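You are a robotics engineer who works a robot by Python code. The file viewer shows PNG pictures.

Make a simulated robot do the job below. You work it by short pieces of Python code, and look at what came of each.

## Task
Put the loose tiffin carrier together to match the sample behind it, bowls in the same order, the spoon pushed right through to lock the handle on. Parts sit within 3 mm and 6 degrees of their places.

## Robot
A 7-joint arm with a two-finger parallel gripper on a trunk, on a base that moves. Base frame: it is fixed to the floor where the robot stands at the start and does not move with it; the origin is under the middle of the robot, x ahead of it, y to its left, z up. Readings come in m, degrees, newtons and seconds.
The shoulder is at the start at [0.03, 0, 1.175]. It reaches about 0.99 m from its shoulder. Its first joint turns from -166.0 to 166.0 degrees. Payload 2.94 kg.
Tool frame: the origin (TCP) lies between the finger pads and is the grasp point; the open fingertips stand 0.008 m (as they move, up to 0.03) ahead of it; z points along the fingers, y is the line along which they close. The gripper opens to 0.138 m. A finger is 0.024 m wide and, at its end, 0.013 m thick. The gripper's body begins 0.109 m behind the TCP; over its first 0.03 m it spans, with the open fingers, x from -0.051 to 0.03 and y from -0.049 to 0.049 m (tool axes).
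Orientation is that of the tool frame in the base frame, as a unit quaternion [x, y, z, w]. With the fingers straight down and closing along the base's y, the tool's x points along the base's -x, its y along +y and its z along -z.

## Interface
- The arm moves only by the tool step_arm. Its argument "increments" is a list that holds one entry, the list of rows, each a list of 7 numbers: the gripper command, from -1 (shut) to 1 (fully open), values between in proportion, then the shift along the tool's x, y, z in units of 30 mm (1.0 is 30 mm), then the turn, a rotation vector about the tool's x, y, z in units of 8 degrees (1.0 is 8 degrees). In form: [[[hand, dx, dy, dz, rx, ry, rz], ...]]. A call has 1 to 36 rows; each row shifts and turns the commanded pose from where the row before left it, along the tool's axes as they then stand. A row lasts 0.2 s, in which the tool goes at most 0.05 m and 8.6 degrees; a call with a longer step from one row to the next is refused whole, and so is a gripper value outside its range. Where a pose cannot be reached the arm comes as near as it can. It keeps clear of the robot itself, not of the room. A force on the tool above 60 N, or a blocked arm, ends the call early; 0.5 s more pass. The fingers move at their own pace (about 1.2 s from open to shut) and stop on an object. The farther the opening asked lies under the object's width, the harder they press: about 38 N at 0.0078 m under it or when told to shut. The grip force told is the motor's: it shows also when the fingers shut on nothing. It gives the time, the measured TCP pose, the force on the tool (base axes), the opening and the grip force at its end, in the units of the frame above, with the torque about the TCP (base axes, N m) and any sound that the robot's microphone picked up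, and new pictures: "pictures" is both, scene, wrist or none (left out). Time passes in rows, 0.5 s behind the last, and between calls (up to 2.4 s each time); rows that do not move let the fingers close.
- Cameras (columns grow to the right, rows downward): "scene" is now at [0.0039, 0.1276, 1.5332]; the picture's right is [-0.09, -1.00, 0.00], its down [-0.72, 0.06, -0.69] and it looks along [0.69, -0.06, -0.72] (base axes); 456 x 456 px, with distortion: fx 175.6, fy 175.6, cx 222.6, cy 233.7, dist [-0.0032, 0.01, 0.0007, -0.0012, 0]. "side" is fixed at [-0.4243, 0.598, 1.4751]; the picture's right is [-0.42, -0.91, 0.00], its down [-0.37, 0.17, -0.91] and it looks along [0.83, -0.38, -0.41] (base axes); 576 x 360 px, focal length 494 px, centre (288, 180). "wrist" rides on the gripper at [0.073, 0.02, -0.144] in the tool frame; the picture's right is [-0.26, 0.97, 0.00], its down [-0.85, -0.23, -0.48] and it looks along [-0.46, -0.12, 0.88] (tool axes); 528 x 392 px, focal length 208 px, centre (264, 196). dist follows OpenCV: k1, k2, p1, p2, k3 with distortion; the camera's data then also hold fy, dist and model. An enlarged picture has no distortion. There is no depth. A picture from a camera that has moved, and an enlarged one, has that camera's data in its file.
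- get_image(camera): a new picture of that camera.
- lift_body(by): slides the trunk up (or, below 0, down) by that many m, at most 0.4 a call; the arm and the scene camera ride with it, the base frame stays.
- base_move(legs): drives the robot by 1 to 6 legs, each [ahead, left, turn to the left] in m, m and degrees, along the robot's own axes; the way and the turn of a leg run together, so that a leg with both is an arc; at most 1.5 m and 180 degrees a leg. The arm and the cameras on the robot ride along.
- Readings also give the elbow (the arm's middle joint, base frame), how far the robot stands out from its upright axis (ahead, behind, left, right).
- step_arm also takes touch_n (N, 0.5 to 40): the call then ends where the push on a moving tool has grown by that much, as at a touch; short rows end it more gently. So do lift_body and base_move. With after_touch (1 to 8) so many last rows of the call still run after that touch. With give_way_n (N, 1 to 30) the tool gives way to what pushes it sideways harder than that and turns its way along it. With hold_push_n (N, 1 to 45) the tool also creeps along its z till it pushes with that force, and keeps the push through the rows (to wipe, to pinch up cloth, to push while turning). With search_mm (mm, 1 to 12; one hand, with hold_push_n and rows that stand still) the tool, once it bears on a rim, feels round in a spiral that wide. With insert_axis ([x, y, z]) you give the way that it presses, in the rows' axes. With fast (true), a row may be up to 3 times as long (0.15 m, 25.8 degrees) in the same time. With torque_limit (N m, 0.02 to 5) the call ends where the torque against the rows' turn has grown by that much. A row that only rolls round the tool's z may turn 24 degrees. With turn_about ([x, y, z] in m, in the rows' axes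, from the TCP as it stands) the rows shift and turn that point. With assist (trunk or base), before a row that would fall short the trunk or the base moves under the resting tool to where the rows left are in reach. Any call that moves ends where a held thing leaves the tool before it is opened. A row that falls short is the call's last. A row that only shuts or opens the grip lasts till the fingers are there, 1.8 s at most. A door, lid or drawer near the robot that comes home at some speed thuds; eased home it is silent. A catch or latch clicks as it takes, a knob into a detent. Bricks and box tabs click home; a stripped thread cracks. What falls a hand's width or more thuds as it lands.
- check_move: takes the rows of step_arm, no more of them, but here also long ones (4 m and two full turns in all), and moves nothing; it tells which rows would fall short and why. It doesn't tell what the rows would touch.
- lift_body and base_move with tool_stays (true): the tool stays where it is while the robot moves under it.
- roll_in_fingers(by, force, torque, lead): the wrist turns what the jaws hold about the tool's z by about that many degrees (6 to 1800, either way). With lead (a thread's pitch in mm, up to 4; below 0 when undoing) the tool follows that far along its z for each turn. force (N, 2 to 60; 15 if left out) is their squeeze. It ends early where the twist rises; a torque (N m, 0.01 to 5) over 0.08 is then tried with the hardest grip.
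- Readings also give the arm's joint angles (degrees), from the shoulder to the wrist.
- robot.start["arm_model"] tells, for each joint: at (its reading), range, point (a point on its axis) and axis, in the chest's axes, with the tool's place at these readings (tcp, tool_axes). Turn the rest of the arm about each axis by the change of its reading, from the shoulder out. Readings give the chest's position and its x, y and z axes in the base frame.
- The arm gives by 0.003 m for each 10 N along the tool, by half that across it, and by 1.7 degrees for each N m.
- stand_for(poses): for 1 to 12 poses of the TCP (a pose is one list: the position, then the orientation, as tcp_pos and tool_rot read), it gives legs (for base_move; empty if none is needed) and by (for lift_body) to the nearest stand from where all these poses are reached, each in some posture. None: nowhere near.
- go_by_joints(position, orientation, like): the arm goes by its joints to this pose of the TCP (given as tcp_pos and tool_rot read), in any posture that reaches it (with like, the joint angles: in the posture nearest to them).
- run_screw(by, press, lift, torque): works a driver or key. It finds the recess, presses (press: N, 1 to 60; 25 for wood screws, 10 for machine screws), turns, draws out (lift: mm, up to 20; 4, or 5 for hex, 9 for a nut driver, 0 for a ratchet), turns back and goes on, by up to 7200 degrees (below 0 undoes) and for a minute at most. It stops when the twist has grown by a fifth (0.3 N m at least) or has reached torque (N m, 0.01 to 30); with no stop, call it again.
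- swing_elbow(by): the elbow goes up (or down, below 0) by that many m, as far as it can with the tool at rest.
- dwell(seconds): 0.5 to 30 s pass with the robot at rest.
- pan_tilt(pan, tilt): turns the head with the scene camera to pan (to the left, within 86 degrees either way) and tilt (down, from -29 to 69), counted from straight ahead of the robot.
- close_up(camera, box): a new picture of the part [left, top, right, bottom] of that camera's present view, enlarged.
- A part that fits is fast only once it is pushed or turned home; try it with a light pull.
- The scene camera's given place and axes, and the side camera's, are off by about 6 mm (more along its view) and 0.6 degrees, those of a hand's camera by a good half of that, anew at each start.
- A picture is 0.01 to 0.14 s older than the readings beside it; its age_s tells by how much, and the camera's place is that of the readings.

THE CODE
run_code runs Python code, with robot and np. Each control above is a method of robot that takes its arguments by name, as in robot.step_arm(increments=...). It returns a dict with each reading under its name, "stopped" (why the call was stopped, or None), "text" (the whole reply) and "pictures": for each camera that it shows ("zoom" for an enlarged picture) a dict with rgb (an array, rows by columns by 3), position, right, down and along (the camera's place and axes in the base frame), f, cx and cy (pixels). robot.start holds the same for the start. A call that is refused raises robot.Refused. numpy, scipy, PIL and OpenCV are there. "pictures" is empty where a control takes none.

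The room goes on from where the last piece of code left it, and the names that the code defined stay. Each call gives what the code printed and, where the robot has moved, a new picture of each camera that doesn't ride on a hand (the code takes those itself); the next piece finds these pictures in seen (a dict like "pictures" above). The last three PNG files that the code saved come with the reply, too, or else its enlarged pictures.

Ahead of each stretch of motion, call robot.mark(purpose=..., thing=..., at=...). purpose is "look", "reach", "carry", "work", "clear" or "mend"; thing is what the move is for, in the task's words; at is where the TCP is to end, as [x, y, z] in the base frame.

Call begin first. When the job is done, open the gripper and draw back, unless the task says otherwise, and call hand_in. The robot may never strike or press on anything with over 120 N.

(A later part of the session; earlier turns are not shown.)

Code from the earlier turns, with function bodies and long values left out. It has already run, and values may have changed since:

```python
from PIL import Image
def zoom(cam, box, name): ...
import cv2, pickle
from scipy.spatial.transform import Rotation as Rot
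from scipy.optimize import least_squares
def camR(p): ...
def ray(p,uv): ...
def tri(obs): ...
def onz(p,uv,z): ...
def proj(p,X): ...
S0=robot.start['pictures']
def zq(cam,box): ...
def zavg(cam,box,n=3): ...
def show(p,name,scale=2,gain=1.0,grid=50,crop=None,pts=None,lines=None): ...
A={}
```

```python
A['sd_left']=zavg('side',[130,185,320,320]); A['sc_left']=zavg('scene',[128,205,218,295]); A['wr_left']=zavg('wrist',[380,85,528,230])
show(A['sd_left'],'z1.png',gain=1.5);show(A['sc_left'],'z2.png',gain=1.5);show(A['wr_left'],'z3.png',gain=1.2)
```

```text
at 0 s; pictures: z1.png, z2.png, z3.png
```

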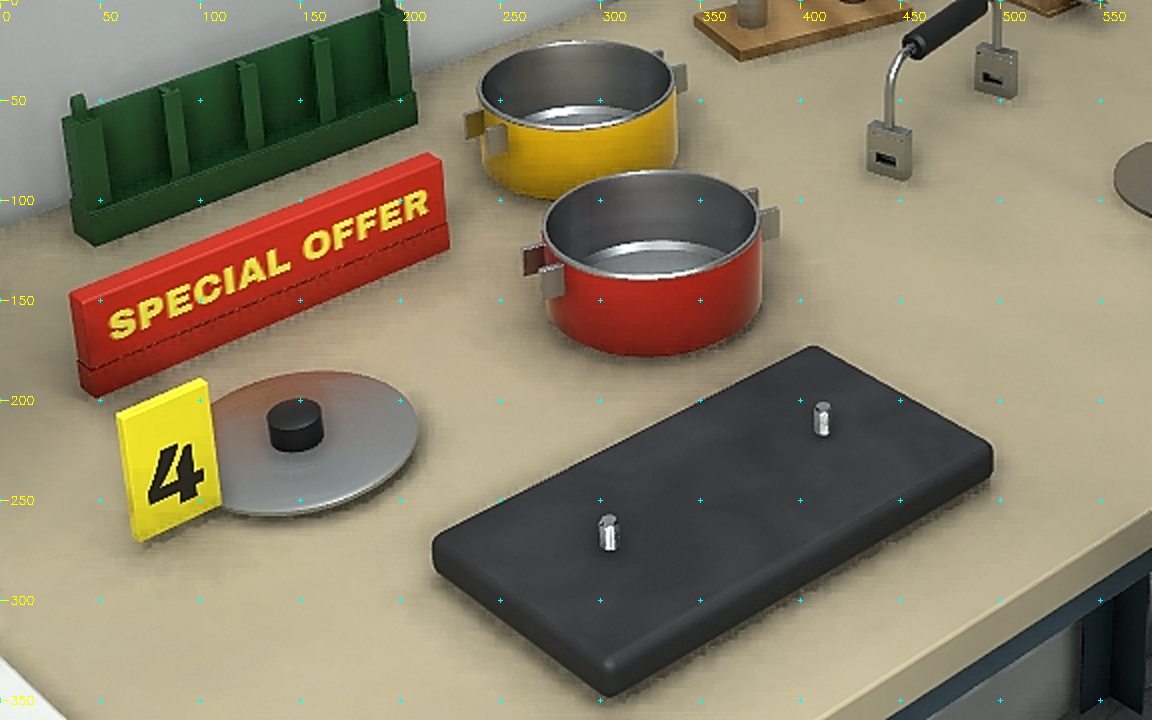

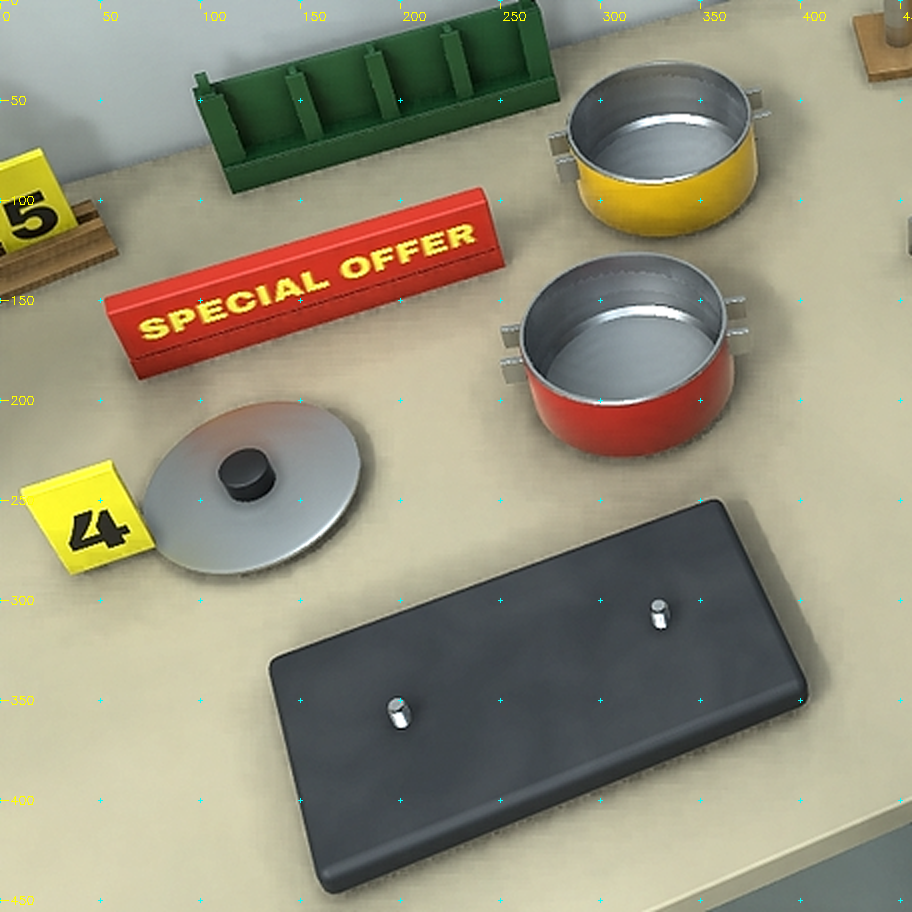

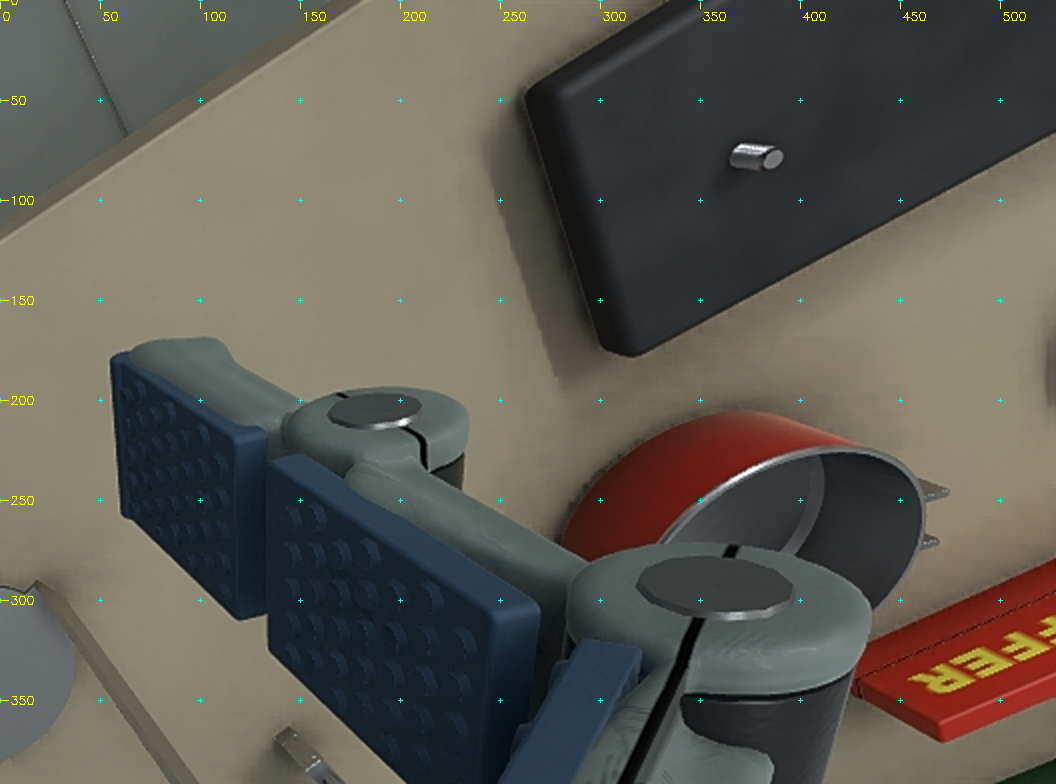

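```python
def show(p,name,scale=2,gain=1.0,grid=50,crop=None,pts=None,lines=None,gamma=1.0):
    im=np.clip(255*(p['rgb'].astype(float)*gain/255)**gamma,0,255).astype(np.uint8)
    x0,y0=0,0
    if crop is not None:
        x0,y0,x1,y1=[int(c) for c in crop]; im=im[y0:y1,x0:x1]
    im=cv2.resize(im,None,fx=scale,fy=scale,interpolation=cv2.INTER_CUBIC)
    T=lambda u,v:(int(round(np.clip((u-x0)*scale*16-8,-1e6,1e6))),int(round(np.clip((v-y0)*scale*16-8,-1e6,1e6))))
    if grid:
        h,w=im.shape[:2]
        for X in range(100,w,100):
            cv2.putText(im,str(X),(X-12,12),0,0.4,(255,255,0),1)
            for Y in range(100,h,100): cv2.drawMarker(im,(X,Y),(0,255,255),cv2.MARKER_CROSS,5,1)
        for Y in range(100,h,100): cv2.putText(im,str(Y),(2,Y+4),0,0.4,(255,255,0),1)
    if lines is not None:
        for L in lines:
            cv2.polylines(im,[np.array([T(*q) for q in L],np.int32)],False,(255,0,255),1,cv2.LINE_AA,4)
    if pts is not None:
        for q in pts: cv2.circle(im,T(*q),40,(255,0,0),1,cv2.LINE_AA,4)
    Image.fromarray(im).save(name)
def D(k,x,y,s=2,x0=0,y0=0): return (k,(x/s+x0,y/s+y0))
OBS={
'slotN':[D('sc_frame',345,429),D('sd_frame',535,234),D('wr_frame',751,390),D('sc_samp',585,1064,2.5),D('sd_spoon',1054,228)],
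'slotF':[D('sc_frame',616,226),D('sd_frame',662,104),D('wr_frame',432,663),D('sd_samp',841,816,3,100)],
'plB':[D('sc_frame',482,190),D('sd_frame',394,294),D('wr_frame',349,713),D('wr_green',973,391),D('sc_samp',436,1028,2.5),D('sd_spoon',886,300)],
'plT':[D('sc_frame',494,105),D('sd_frame',396,201),D('wr_green',994,477),D('sc_samp',446,933,2.5),D('sd_spoon',889,188)],
'plB2':[D('sc_frame',868,70),D('wr_green',615,553),D('sc_samp',867,893,2.5)],
'plT3':[D('sc_samp',231,706,2.5),D('sd_spoon',569,67)],
'woodT':[D('sc_frame',127,181),D('sd_frame',73,330),D('wr_frame',645,686),D('sd_spoon',501,339)],
'woodB':[D('sc_frame',127,195),D('sd_frame',73,345),D('wr_frame',638,674),D('sd_spoon',501,358)],
'woodB2':[D('wr_frame',926,597),D('sd_spoon',156,447),D('sc_left',870,82)],
'tip':[D('sc_frame',446,252),D('sd_spoon',895,331),D('sc_samp',394,1094,2.5)],
'upB':[D('sc_frame',321,839),D('sd_frame',540,712),D('wr_frame',526,88)],
'peg1':[D('sd_left',823,405),D('sc_left',659,606),D('wr_left',773,158)],
'peg2':[D('sd_left',609,519),D('sc_left',397,705)],
'sgT':[D('sd_left',441,161),D('sc_left',485,197),D('wr_left',942,722)],
'sgB':[D('sd_left',450,247),D('sc_left',505,265)],
'sgB2':[D('sd_left',96,398),D('sc_left',140,379)],
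'grB':[D('sd_left',96,246),D('sc_left',235,193)],
'grB2':[D('sd_left',418,122),D('sc_left',560,99)],
'cardT':[D('sd_left',122,418),D('sc_left',22,492)],
'cardT2':[D('sd_left',207,384),D('sc_left',112,470)],
'cardB':[D('sd_left',139,543),D('sc_left',72,574)],
'knob':[D('sd_left',295,414),D('sc_left',244,466)],
's1':[D('sd_grip',454,194),D('sc_grip',342,195)],
's2':[D('sd_grip',528,214),D('sc_grip',416,293)],
's3':[D('sd_grip',441,302),D('sc_grip',289,346)],
's4':[D('sd_grip',513,325),D('sc_grip',355,447)],
'cLU':[D('sd_grip',403,466),D('sc_grip',141,604),D('wr_left',714,585)],
'cLL':[D('sd_grip',398,567),D('sc_grip',108,715),D('wr_left',375,410)],
'cRU':[D('sd_grip',738,420),D('sc_grip',763,567)],
'cRL':[D('sd_grip',721,514),D('sc_grip',692,678)],
'tipR1':[D('sd_grip',641,585),D('sc_grip',553,714)],
'tipR2':[D('sd_grip',685,603),D('sc_grip',592,771)],
}
def adj(p,d):
    q=dict(p); R=Rot.from_rotvec(d[3:]).as_matrix()
    q['position']=np.array(p['position'])+d[:3]
    for k in ('right','down','along'): q[k]=R@np.array(p[k])
    return q
names=list(OBS); tcp0=np.array(robot.start['tcp_pos'])
X0=np.array([tri([(A[k],uv) for k,uv in OBS[n]])[0] for n in names])
def res(x,verbose=False):
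    dc={'sc':x[0:6],'sd':x[6:12],'wr':x[12:18]}; zt=x[18]; X=dict(zip(names,x[19:].reshape(-1,3)))
    r=[]
    P={k:adj(A[k],dc[k[:2]]) for k in A}
    for n in names:
        for k,uv in OBS[n]:
            e=(proj(P[k],X[n])[0]-uv)/(0.6 if not(n[0]=='c' and k[:2]=='wr') else 3); r+=list(e)
            if verbose and np.abs(e).max()>1.5: print(n,k,e)
    for c,s in (('sc',1),('sd',1),('wr',.55)):
        r+=list(dc[c][:3]/(0.005*s))+list(dc[c][3:]/(np.radians(.45)*s))
    for n in ('plB','plB2','woodB','woodB2','upB','sgB','sgB2','grB','grB2','cardB'): r.append((X[n][2]-zt)/0.0005)
    for a,b in (('slotN','slotF'),('plT','plT3'),('peg1','peg2'),('s1','s2'),('s3','s4'),('cLU','cRU'),('cLL','cRL')): r.append((X[a][2]-X[b][2])/0.0003)
    for a,b in (('cLU','cRU'),('cLL','cRL')):
        r+=[(X[a][0]-X[b][0])/0.0005,((X[a][1]+X[b][1])/2-tcp0[1])/0.0005]
    for a,b in (('s1','s2'),('s3','s4'),('tipR1','tipR2')): r.append(((X[a][0]+X[b][0])/2-tcp0[0])/0.0007)
    r+=list((X['plB']-X['plT'])[:2]/0.0003)
    return np.array(r)
x0=np.r_[np.zeros(18),0.79,X0.ravel()]
s=least_squares(res,x0,loss='soft_l1',x_scale=0.001); res(s.x,True)
DC={'sc':s.x[0:6],'sd':s.x[6:12],'wr':s.x[12:18]}; ZT=s.x[18]; PX=dict(zip(names,s.x[19:].reshape(-1,3)))
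print(s.cost,ZT)
for c in DC: print(c,DC[c][:3]*1000,np.degrees(DC[c][3:]))
for n in names: print(n,PX[n], PX[n]-tcp0 if n[0] in 'c' or n in('s1','s2','s3','s4','tipR1','tipR2') else '')
```

```text
slotN sc_samp [-201.0067  150.849 ]
plT sc_samp [ 1.6595 -1.4274]
sgT sc_left [0.0459 3.007 ]
cardB sd_left [-0.6999  2.8444]
cardB sc_left [ 1.9596 -0.3209]
cLU sd_grip [2.5166 0.2848]
386.32271006342165 0.8045042117670863
sc [  7.9164   1.3218 -11.8967] [-0.0538 -0.4849  0.0073]
sd [-2.4311  0.7866  2.526 ] [-0.3737 -0.3536  0.1267]
wr [ 2.8961 -0.5727  0.7375] [-0.0336  0.0153 -0.3712]
slotN [ 0.6111 -0.0253  0.9618] 
slotF [ 0.6868 -0.1149  0.9617] 
plB [ 0.8988 -0.1387  0.8049] 
plT [ 0.8989 -0.1386  0.8427] 
plB2 [ 0.9575 -0.2979  0.8045] 
plT3 [ 1.0297 -0.091   0.8428] 
woodT [ 0.9096 -0.0122  0.8101] 
woodB [ 0.9093 -0.0123  0.804 ] 
woodB2 [0.8931 0.1066 0.8045] 
tip [ 0.8491 -0.1145  0.8192] 
upB [ 0.6047 -0.0311  0.8043] 
peg1 [0.4854 0.2239 0.8379] 
peg2 [0.4437 0.3364 0.8379] 
sgT [0.7472 0.3236 0.8554] 
sgB [0.7481 0.3221 0.8045] 
sgB2 [0.6782 0.5094 0.8043] 
grB [0.8235 0.4872 0.8044] 
grB2 [0.8936 0.3006 0.8045] 
cardT [0.5496 0.5112 0.8709] [ 0.1494  0.6759 -0.2402]
cardT2 [0.5603 0.474  0.8708] [ 0.1601  0.6387 -0.2403]
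cardB [0.5515 0.5114 0.8052] [ 0.1513  0.6761 -0.3059]
knob [0.5959 0.4335 0.8242] 
s1 [ 0.4212 -0.117   1.279 ] [0.021  0.0477 0.1679]
s2 [ 0.3785 -0.1167  1.279 ] [-0.0217  0.048   0.1679]
s3 [ 0.4213 -0.117   1.2371] [0.0211 0.0477 0.126 ]
s4 [ 0.3788 -0.1167  1.2371] [-0.0214  0.048   0.126 ]
cLU [ 0.3873 -0.0806  1.1837] [-0.0129  0.0841  0.0726]
cLL [ 0.3874 -0.0818  1.1436] [-0.0128  0.0829  0.0325]
cRU [ 0.3873 -0.2487  1.1837] [-0.0129 -0.084   0.0726]
cRL [ 0.3875 -0.2478  1.1436] [-0.0127 -0.0831  0.0325]
tipR1 [ 0.4124 -0.2346  1.1071] [ 0.0122 -0.0699 -0.004 ]
tipR2 [ 0.3886 -0.2353  1.1066] [-0.0116 -0.0706 -0.0045]
at 0 s; pictures: none, as the robot has not moved
```

```python
OBS['slotF'].append(OBS['slotN'].pop(3))
s=least_squares(res,s.x,loss='soft_l1',x_scale=0.001); res(s.x,True)
DC={'sc':s.x[0:6],'sd':s.x[6:12],'wr':s.x[12:18]}; ZT=s.x[18]; PX=dict(zip(names,s.x[19:].reshape(-1,3)))
print(s.cost,ZT,PX['slotN'],PX['slotF'])
P={k:adj(A[k],DC[k[:2]]) for k in A}
def T(*o): return tri([(P[k],uv) for k,uv in o])
def circfit(obs,c0,r0,fixr=None,fixz=None):
    def f(x):
        return [np.linalg.norm(onz(P[k],uv,x[2] if fixz is None else fixz)[:2]-x[:2])-(x[3] if fixr is None else fixr) for k,uv in obs]
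    s=least_squares(f,np.r_[c0,r0],x_scale=.001); return s.x,np.round(s.fun*1000,1)
print('green',circfit([D('wr_green',214,408),D('wr_green',516,424),D('wr_green',365,311),D('wr_green',365,520),D('sd_frame',881,185),D('sd_frame',1010,131),D('sd_frame',1050,249),D('sc_grip',332,565),D('sc_grip',255,614)],[.76,-.39,.85],.053))
print('red',circfit([D('sd_left',541,230),D('sd_left',762,218),D('sd_left',660,169),D('sd_left',645,280),D('sc_left',519,338),D('sc_left',728,318),D('sc_left',635,252),D('sc_left',612,406),D('wr_left',926,515),D('wr_left',840,445)],[.66,.21,.85],.053))
print('yellow',circfit([D('sd_left',476,90),D('sd_left',677,80),D('sd_left',585,40),D('sd_left',570,131),D('sc_left',566,130),D('sc_left',754,114),D('sc_left',670,61),D('sc_left',650,184)],[.82,.19,.85],.053))
print('g lug1 top',T(D('wr_green',399,286),D('sd_frame',986,262)),'bot',T(D('wr_green',400,250),D('sd_frame',1053,309)),T(D('wr_green',399,286),D('sd_frame',1051,268)))
print('g lug2',T(D('wr_green',462,305),D('sd_frame',986,262)),T(D('wr_green',466,270),D('sd_frame',980,302)))
print('disc',circfit([D('sc_frame',254,705),D('sc_frame',601,735),D('sc_frame',410,590),D('sc_frame',445,845),D('sd_frame',412,612),D('sd_frame',739,625),D('sd_frame',590,696),D('wr_frame',283,235),D('wr_frame',410,340),D('wr_frame',445,95),D('wr_frame',575,200)],[.65,-.07,.807],.053))
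print('lid',circfit([D('sc_left',143,515),D('sc_left',360,462),D('sc_left',285,402),D('sc_left',220,573),D('sd_left',418,428),D('sd_left',325,371),D('sd_left',265,514)],[.6,.43,.81],.053))
print('up top N',T(D('sc_frame',353,385),D('sd_frame',537,190),D('wr_frame',778,432)),'F',T(D('sc_frame',629,184),D('sd_frame',666,62),D('wr_frame',439,703)))
print('handle grip ends',T(D('wr_frame',908,463),D('sd_spoon',503,418)),T(D('wr_frame',738,574),D('sd_spoon',637,323),D('sc_frame',132,280)))
print('handle holes',T(D('sd_spoon',664,481),D('sc_frame',167,389),D('wr_frame',631,495)))
print('handle bottom corners',T(D('sd_spoon',486,688),D('wr_frame',857,280)),T(D('sd_spoon',699,523),D('wr_frame',606,464),D('sc_frame',190,431)))
print('spoon end',T(D('sd_spoon',448,167),D('sc_samp',106,779,2.5)),'neck',T(D('sd_spoon',560,197),D('sc_samp',168,845,2.5)), PX['tip'])
print('sample spoon end',T(D('sd_samp',786,222,3,100),D('sc_samp',939,234,2.5)),'tip',T(D('sd_samp',347,341,3,100),D('sc_samp',416,356,2.5)))
print('sample holes',T(D('sd_samp',381,333,3,100),D('sc_samp',453,346,2.5)),T(D('sd_samp',648,253,3,100),D('sc_samp',779,265,2.5)))
```

```text
slotN sd_frame [0.4125 1.6284]
plT sc_samp [ 1.5596 -1.3861]
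sgT sc_left [0.0549 3.0913]
cardB sd_left [-0.6983  2.7839]
cardB sc_left [ 1.9435 -0.3195]
cLU sd_grip [2.6526 0.1944]
36.42656978141383 0.8046291487323841 [ 0.6109 -0.0253  0.962 ] [ 0.6868 -0.1147  0.962 ]
green (array([ 0.7992, -0.3483,  0.8508,  0.0546]), array([-0.4, -1.9,  0.3, -0.3,  0.1,  2. ,  1.7, -1.4, -0.1]))
red (array([0.652 , 0.2445, 0.8503, 0.054 ]), array([-0.2, -0.6,  1.7,  1. , -0.5, -0.8, -0.5,  0.9, -0.4, -0.5]))
yellow (array([0.8133, 0.2307, 0.8507, 0.0546]), array([-0.4, -1. ,  1.4,  1.2, -0.8, -0.4, -0.2,  0.3]))
g lug1 top (array([ 0.77  , -0.3206,  0.8315]), [10.5, 10.5]) bot (array([ 0.7426, -0.3194,  0.8307]), [0.1, 0.1]) (array([ 0.7445, -0.3187,  0.8457]), [0.5, 0.5])
g lug2 (array([ 0.7588, -0.3008,  0.8456]), [0.3, 0.3]) (array([ 0.7592, -0.3003,  0.8299]), [0.5, 0.5])
disc (array([ 0.6501, -0.0708,  0.8064,  0.0521]), array([-0. ,  0.4,  0. ,  0.3,  0.3, -0.6, -0.3,  0. , -0.1,  0.2, -0.3]))
lid (array([0.5966, 0.4338, 0.8106, 0.0545]), array([-2.2, -1.3, -0.8,  0.3, -0.8,  2.6,  2.2]))
up top N (array([ 0.6115, -0.0257,  0.9766]), [0.6, 0.4, 0.3]) F (array([ 0.688 , -0.1165,  0.9752]), [0.1, 0.5, 0.5])
handle grip ends (array([0.7448, 0.0628, 0.8698]), [0.2, 0.2]) (array([0.7815, 0.0049, 0.8717]), [0.7, 0.2, 0.6])
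handle holes (array([ 0.7947, -0.0111,  0.8134]), [0.6, 0.2, 0.7])
handle bottom corners (array([0.7192, 0.079 , 0.8038]), [0.1, 0.1]) (array([ 0.7843, -0.0173,  0.8039]), [0.3, 0.1, 0.4])
spoon end (array([ 1.0352, -0.0506,  0.8126]), [0.5, 0.5]) neck (array([ 0.9804, -0.0641,  0.8218]), [0.8, 0.8]) [ 0.8496 -0.1147  0.8192]
sample spoon end (array([ 1.0289, -0.3013,  1.0014]), [0.7, 0.7]) tip (array([ 0.9695, -0.124 ,  1.0016]), [0.5, 0.5])
sample holes (array([ 0.973 , -0.1361,  1.0019]), [0.0, 0.0]) (array([ 1.015 , -0.2464,  1.0014]), [0.0, 0.0])
at 0 s; pictures: none, as the robot has not moved
```

```python
def ortho(p,c,half=(.08,.08),res=.0004,ex=(0,-1,0),ey=(-1,0,0),gain=1.4,lines=None,tick=0.01,gamma=1.):
    c=np.array(c,float);ex=np.array(ex,float);ey=np.array(ey,float)
    nx,ny=int(round(half[0]/res)),int(round(half[1]/res))
    a,b=np.meshgrid((np.arange(-nx,nx)+.5)*res,(np.arange(-ny,ny)+.5)*res)
    X=c+a[...,None]*ex+b[...,None]*ey
    uv=(proj(p,X.reshape(-1,3))-.5).reshape(2*ny,2*nx,2).astype(np.float32)
    im=cv2.remap(p['rgb'],uv[...,0],uv[...,1],cv2.INTER_CUBIC)
    im=np.clip(255*(im.astype(float)*gain/255)**gamma,0,255).astype(np.uint8)
    if tick:
        for i in np.arange(-int(half[0]/tick),int(half[0]/tick)+1):
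            for j in np.arange(-int(half[1]/tick),int(half[1]/tick)+1):
                cv2.drawMarker(im,(int(round(nx+i*tick/res)),int(round(ny+j*tick/res))),(0,255,255) if (i or j) else (255,0,0),cv2.MARKER_CROSS,3 if (i and j) else 7,1)
    for L in (lines or []):
        q=np.stack([(L-c)@ex/res+nx-.5,(L-c)@ey/res+ny-.5],1)
        cv2.polylines(im,[np.round(q*16).astype(np.int32)],False,(255,0,255),1,cv2.LINE_AA,4)
    return im
def circ(c,r,n=72,a0=0,a1=360):
    t=np.radians(np.linspace(a0,a1,n+1)); return np.array(c)+r*np.stack([np.cos(t),np.sin(t),0*t],1)
def U(az): a=np.radians(az); return np.array([np.cos(a),np.sin(a),0.])
Z=np.array([0,0,1.])
def save(ims,name):
    if isinstance(ims[0],list): im=np.vstack([np.hstack(r) for r in ims])
    else: im=np.hstack(ims)
    Image.fromarray(im).save(name)
g=[.7992,-.3483,.8508]; r_=[.652,.2445,.8505]; y_=[.8133,.2307,.8507]
save([ortho(P[k],g,ex=U(-39),ey=U(-129)) for k in('wr_green','sd_frame','sc_grip')],'z1.png')
save([[ortho(P[k],r_,ex=U(-88),ey=U(-178)) for k in('wr_left','sd_left','sc_left')],[ortho(P['sc_left'],[.5966,.4338,.8106])]+[ortho(P[k],y_,ex=U(-78),ey=U(-168)) for k in('sd_left','sc_left')]],'z2.png')
sp=np.array([.94,-.08,.819])
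save([[ortho(P[k],sp,half=(.12,.04),res=.00025,ex=U(20),ey=U(-70))] for k in('sc_samp','sd_spoon')],'z3.png')
```

```text
at 0 s; pictures: z1.png, z2.png, z3.png
```

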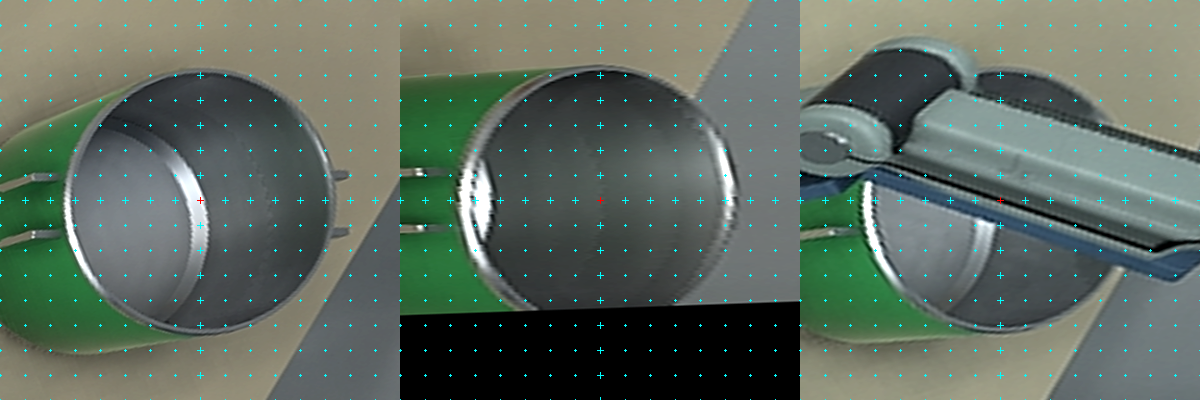

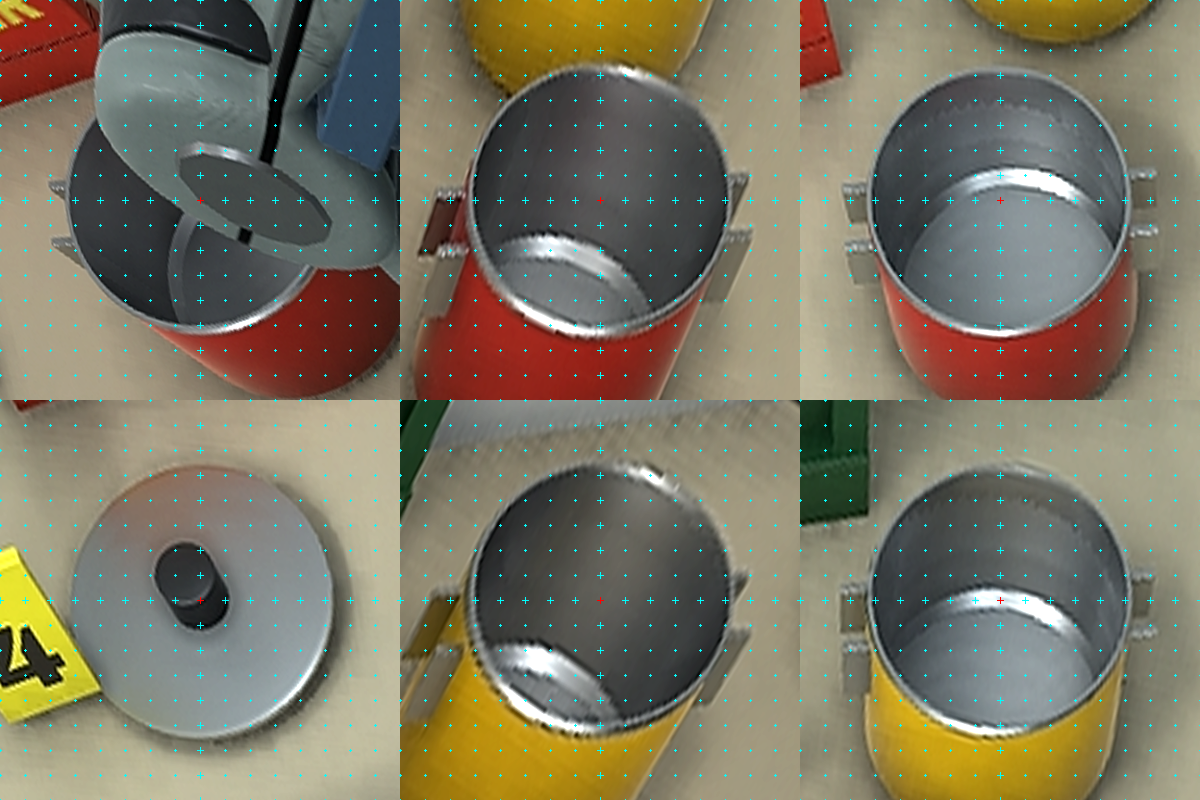

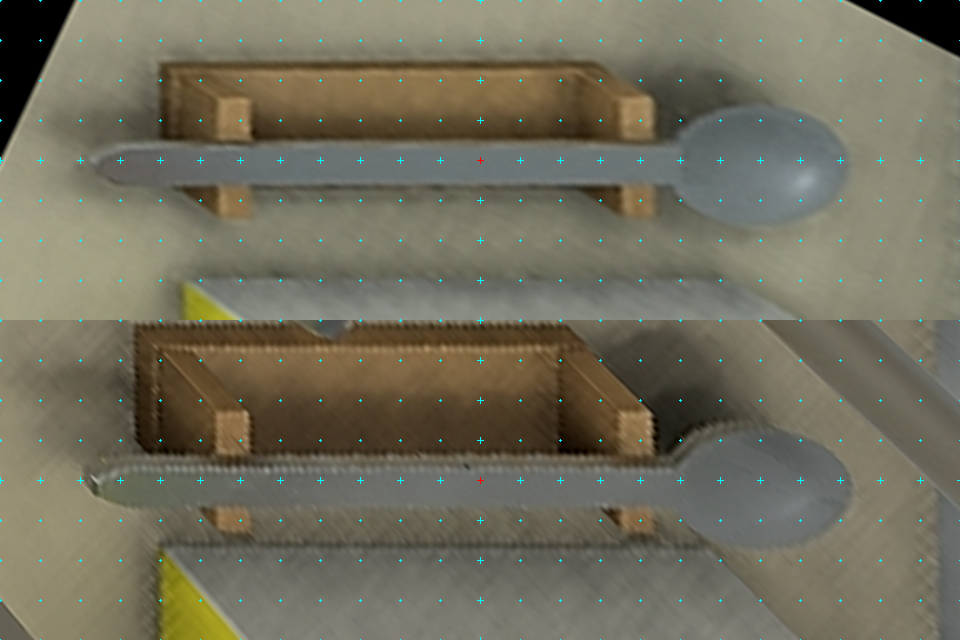

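```python
def vline(o1,o2):
    (a,d),(b,e)=ray(P[o1[0]],o1[1]),ray(P[o2[0]],o2[1])
    t=np.linalg.solve(np.array([d[:2],-e[:2]]).T,(b-a)[:2]); return a+d*t[0]
post=vline(D('sd_grip',866,80),D('sc_grip',860,570)); print('post',post,post@U(20),post@U(110))
cor=onz(P['sc_grip'],(334,406),ZT); print('corner',cor,cor@U(20),cor@U(110))
e2=onz(P['sc_left'],(456,400),ZT); print(e2,e2@U(20))
def Rdown(az):  # tool x (camera side) points along azimuth az
    x=U(az); z=-Z; return Rot.from_matrix(np.stack([x,np.cross(z,x),z],1))
def pose(p,R): return [float(v) for v in list(p)+list(R.as_quat())]
poses=[pose([.799,-.348,.855],Rdown(141)),pose([.65,-.07,1.04],Rdown(130)),pose([.65,-.07,.86],Rdown(130)),pose([.813,.23,.855],Rdown(105)),pose([.597,.434,.84],Rdown(180)),pose([1.006,-.057,.845],Rdown(200)),pose([1.006,-.057,.95],Rdown(200))]
print(robot.stand_for(poses=poses)['text'])
show(zavg('wrist',[0,0,400,297]),'z1.png',gain=1.3)
show(zavg('side',[290,180,576,360]),'z2.png',gain=1.5)
show(zavg('scene',[220,100,456,336]),'z3.png',gain=1.5)
```

```text
post [-1.1513  1.3863  1.6211] -0.6077181889496176 1.6964839984761262
corner [ 0.6332 -0.5245  0.8046] 0.4156037394293373 -0.7094456517548069
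[0.3967 0.1148 0.8046] 0.41199741580479926
legs: None
by: None
at 0 s; pictures: scene, side, z1.png, z2.png, z3.png
```

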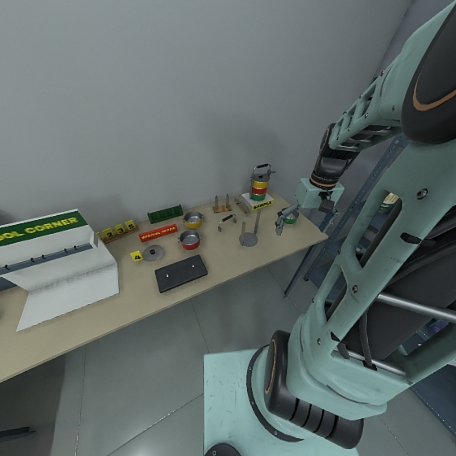

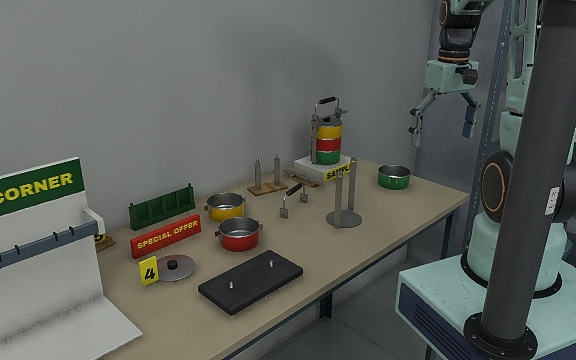

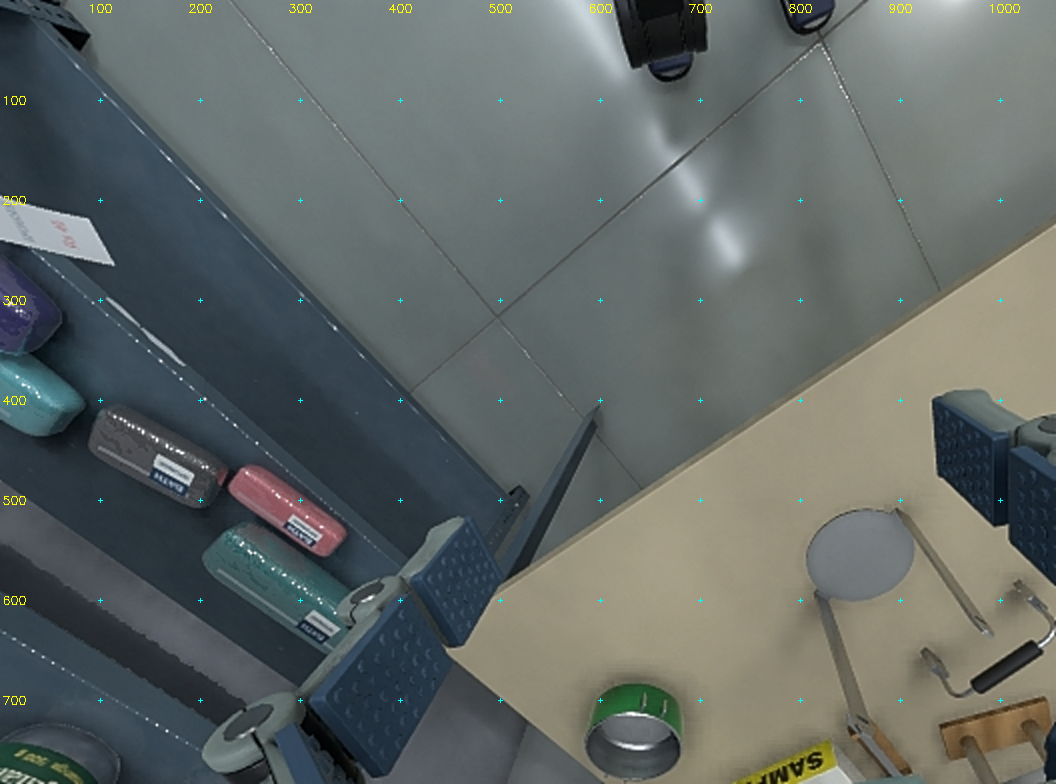

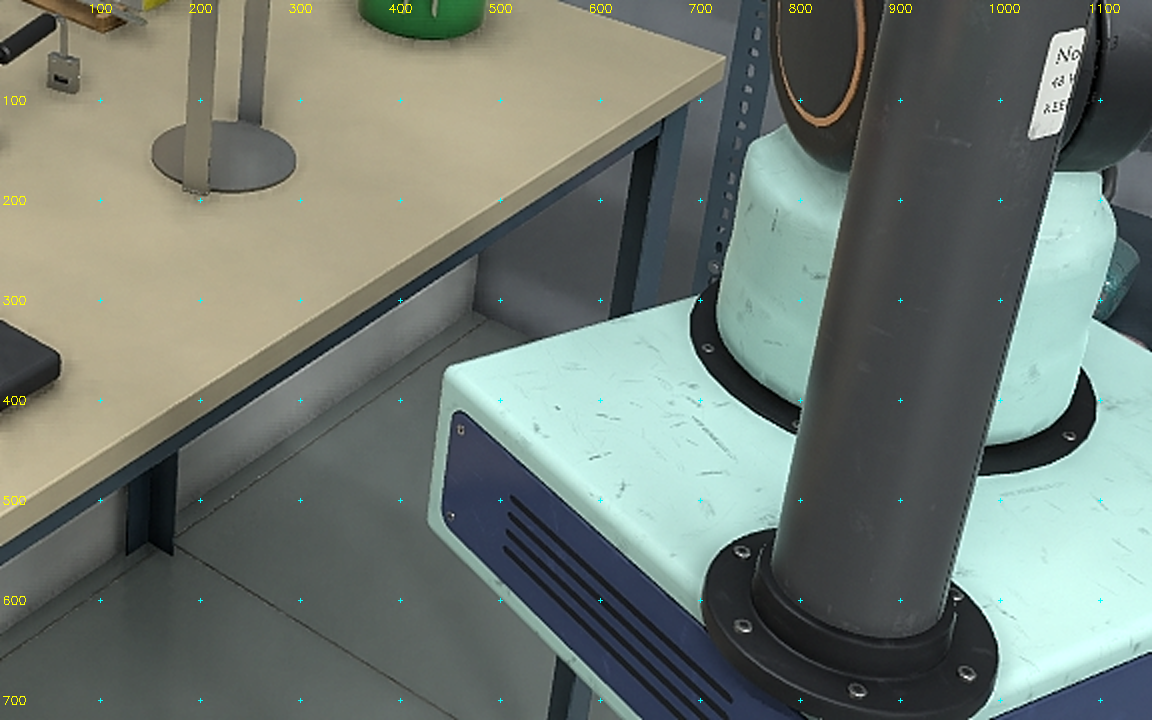

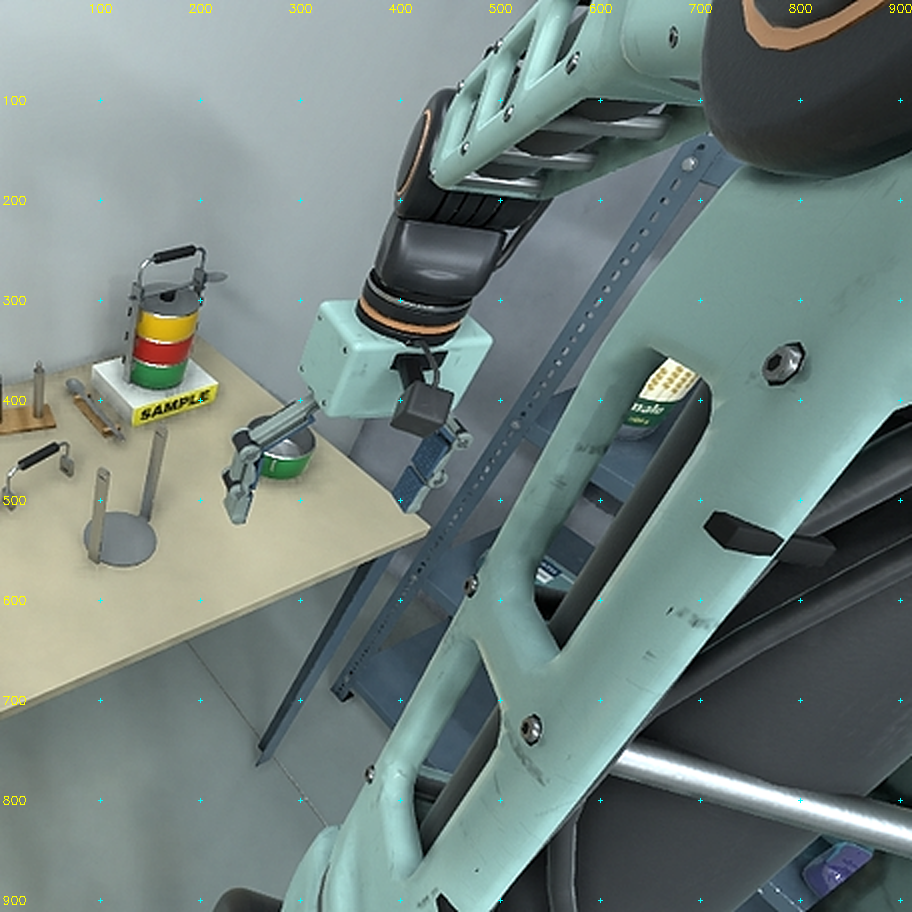

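```python
AM=robot.start['arm_model']; q_at=np.array(AM['at']); rng=np.array(AM['range'])
def fk(q,allp=False):
    R=np.eye(3); t=np.zeros(3); pts=[]
    for i in range(7):
        p=np.array(AM['point'][i]); a=np.array(AM['axis'][i]); a=a/np.linalg.norm(a)
        pts.append(R@p+t)
        Ri=Rot.from_rotvec(a*np.radians(q[i]-q_at[i])).as_matrix()
        t=R@(p-Ri@p)+t; R=R@Ri
    out=(R@np.array(AM['tcp'])+t, R@np.array(AM['tool_axes']).T)
    return out+(pts,) if allp else out
def ik(p,R,chest,head,q0=None):
    Rb=Rot.from_euler('z',head,degrees=True); p=Rb.inv().apply(np.array(p)-chest); R=(Rb.inv()*R)
    if q0 is None:
        az=np.degrees(np.arctan2(p[1],p[0]-.03)); xa=R.apply([1,0,0]); t=(np.degrees(np.arctan2(xa[1],xa[0]))-az)%360-180
        q0=np.array([-az,30,0,90,0,60,np.clip(-t,-170,170)])
    def f(q):
        a,b=fk(q); return np.r_[(a-p)*1000,np.degrees((Rot.from_matrix(b)*R.inv()).as_rotvec())*3,q[2]*0.002]
    s=least_squares(f,q0,bounds=(rng[:,0],rng[:,1])); return s.x.round(0),round(np.linalg.norm(s.fun[:6]),1)
tests={'green':([.799,-.348,.855],141),'above':([.65,-.07,1.05],130),'frame':([.65,-.07,.86],130),'red':([.652,.2445,.855],95),'yellow':([.813,.23,.855],105),'lid':([.597,.434,.84],200),'handle':([.763,.034,.89],122),'h up':([.65,-.07,1.09],130),'spoon':([1.006,-.057,.845],200),'spoon up':([1.006,-.057,.93],200),'pre':(np.array([.65,-.07,.99])+.24*U(-50),130),'end':(np.array([.65,-.07,.99])+.088*U(-50),130)}
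for a,b in ((.24,-.24),(.23,-.3),(.26,-.3)):
    ch=a*U(20)+b*U(110)+Z*1.1745; print(a,b,ch)
    for k,(p,az) in tests.items(): print('  ',k,*ik(p,Rdown(az),ch,20))
print(robot.stand_for(poses=poses[:5])['text']);print(robot.stand_for(poses=poses[5:])['text']);print(robot.stand_for(poses=poses[:3]+poses[5:])['text'])
```

```text
0.24 -0.24 [ 0.3076 -0.1434  1.1745]
   green [45. 47. -0. 99.  0. 34. 14.] 0.0
   above [  9.   1.   0. 132.   0.  47.  61.] 0.0
   frame [  9.  31.   0. 137.   0.  12.  61.] 0.0
   red [-30.  45.  -0. 103.   0.  32. 135.] 0.0
   yellow [-17.  57.  -0.  76.   0.  47. 112.] 0.0
   lid [-45.  62.   0.  68.   0.  50.  45.] 0.0
   handle [ -1.  37.  -0. 111.   0.  32.  79.] 0.0
   h up [  9.  -3.   0. 128.   0.  55.  61.] 0.0
   spoon [ 14.  71.   0.  48.   0.  61. -14.] 0.0
   spoon up [ 14.  64.  -0.  49.   0.  68. -14.] 0.0
   pre [ 34.  29.   0. 104.   0.  47.  36.] 0.0
   end [ 21.  15.   0. 126.   0.  39.  49.] 0.0
0.23 -0.3 [ 0.3187 -0.2032  1.1745]
   green [ 39.  43.  -0. 106.   0.  30.  20.] 0.0
   above [ -2.   2.   0. 131.   0.  48.  72.] 0.0
   frame [ -2.  31.   0. 136.   0.  13.  72.] 0.0
   red [-35.  49.  -0.  94.   0.  37. 140.] 0.0
   yellow [-22.  62.  -0.  66.   0.  52. 117.] 0.0
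   lid [-48.  72.   0.  47.   0.  61.  48.] 0.0
   handle [ -9.  39.  -0. 108.   0.  34.  87.] 0.0
   h up [ -2.  -2.   0. 127.   0.  55.  72.] 0.0
   spoon [ 8. 71.  0. 48.  0. 61. -8.] 0.0
   spoon up [ 8. 63. -0. 49.  0. 67. -8.] 0.0
   pre [ 28.  26.   0. 109.   0.  45.  42.] 0.0
   end [ 11.  14.   0. 128.   0.  38.  59.] 0.0
0.26 -0.3 [ 0.3469 -0.193   1.1745]
   green [ 41.  41.  -0. 111.   0.  27.  18.] 0.0
   above [ -2.  -3.   0. 136.   0.  47.  72.] 0.0
   frame [ -2.  29.   0. 141.   0.   9.  72.] 0.0
   red [-37.  46.  -0.  99.   0.  34. 142.] 0.0
   yellow [-23.  57.  -0.  75.   0.  47. 118.] 0.0
   lid [-50.  68.   0.  56.   0.  56.  50.] 0.0
   handle [ -9.  36.  -0. 114.   0.  30.  87.] 0.0
   h up [ -2.  -7.   0. 132.   0.  55.  72.] 0.0
   spoon [ 9. 65.  0. 61.  0. 54. -9.] 0.0
   spoon up [ 9. 57. -0. 62.  0. 61. -9.] 0.0
   pre [ 29.  23.   0. 114.   0.  43.  41.] 0.0
   end [ 12.  10.   0. 133.   0.  37.  58.] 0.0
legs: [[0.3, -0.075, 0.0], [0.0, 0.0, 15.0]]
by: 0.0
legs: [[0.375, -0.225, 0.0], [0.0, 0.0, 15.0]]
by: 0.0
legs: [[0.375, -0.225, 0.0], [0.0, 0.0, 15.0]]
by: 0.0
at 0 s; pictures: scene, side
```

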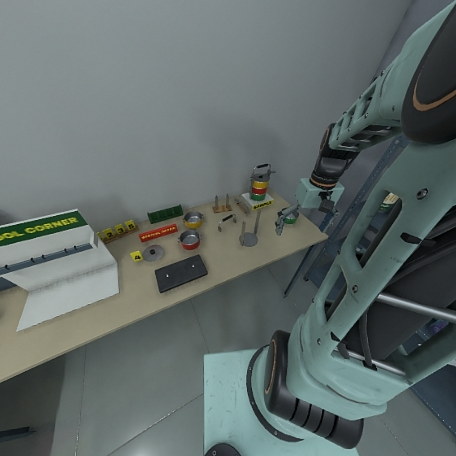

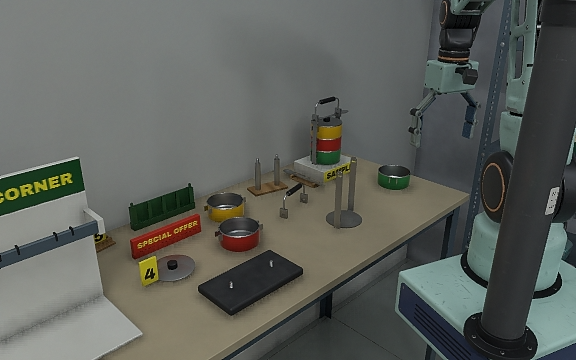

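```python
th=np.radians(10); V=np.array([[np.sin(th),-(1-np.cos(th))],[1-np.cos(th),np.sin(th)]])/th
goal=(.245*U(20)-.25*U(110))[:2]; leg=np.linalg.solve(V,goal); print(goal,leg)
robot.mark(purpose='reach',thing='green bowl',at=[0.738,-0.244,1.111])
last=robot.base_move(legs=[[float(leg[0]),float(leg[1]),10.0]])
print(last['text'])
w=robot.get_image(camera='wrist')['pictures']['wrist']; show(w,'z1.png')
```

```text
[ 0.3157 -0.1511] [ 0.3017 -0.1783]
t: 2.5
tcp_pos: [0.7418, -0.2444, 1.1109]
tool_rot: [-0.085, 0.996, 0.0, 0.0]
contact_force: [0.1, -0.2, 0.7]
moment: [0.0, 0.03, 0.01]
gripper_width: 0.1379
gripper_force: 0.0
joint angles: [23.0, 8.0, -1.2, 111.7, 0.2, 60.3, -24.2]
elbow: [0.4282, -0.1645, 1.5278]
trunk travel left (down, up): [-0.395, 0.058]
robot x, y, heading: [0.3187, -0.1497, 9.9]
stands out: [0.451, 0.283, 0.283, 0.283]
chest position: [0.3212, -0.1499, 1.176]
chest axes: [[0.9855, 0.1698, -0.0002], [-0.1698, 0.9855, 0.0002], [0.0003, -0.0002, 1.0]]
head pan, tilt: [-5.1, 46.3]
at 2 s; pictures: scene, side, z1.png
```

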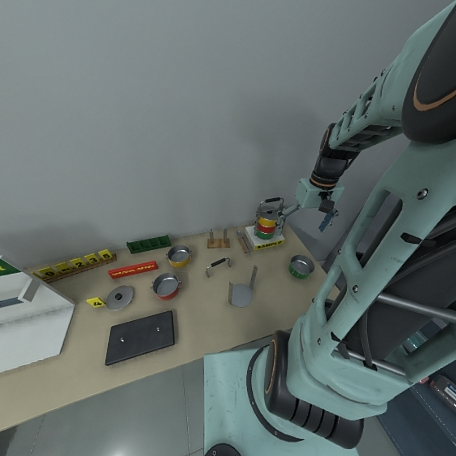

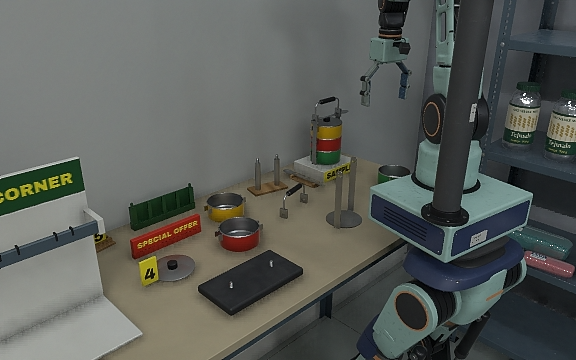

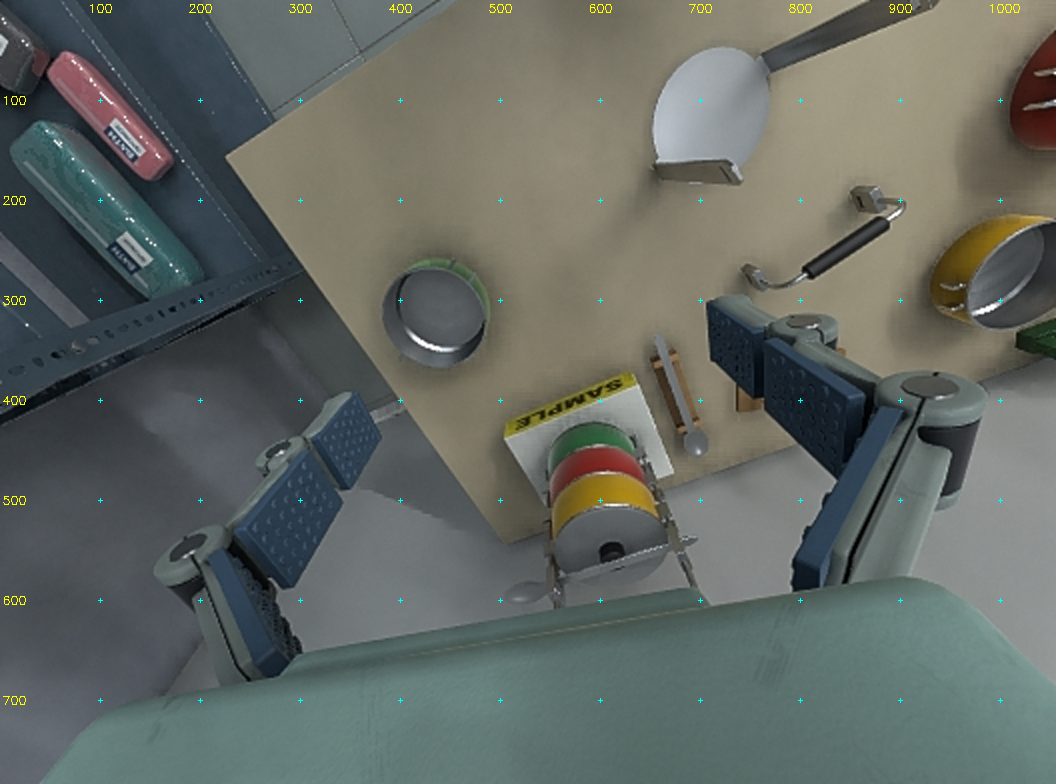

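```python
ST={0:robot.start,1:last}
for k in A: A[k]['st']=0
def grab(k,box,st,n=3):
    A[k]=zavg({'sc':'scene','sd':'side','wr':'wrist'}[k[:2]],box,n); A[k]['st']=st; return A[k]
show(grab('wr1_frame',[305,0,505,150],1),'z1.png',gain=1.1)
show(grab('wr1_samp',[225,160,425,310],1),'z2.png',gain=1.1)
show(grab('sc1_frame',[195,222,285,312],1),'z3.png',gain=1.5,scale=2.5)
```

```text
at 2 s; pictures: z1.png, z2.png, z3.png
```

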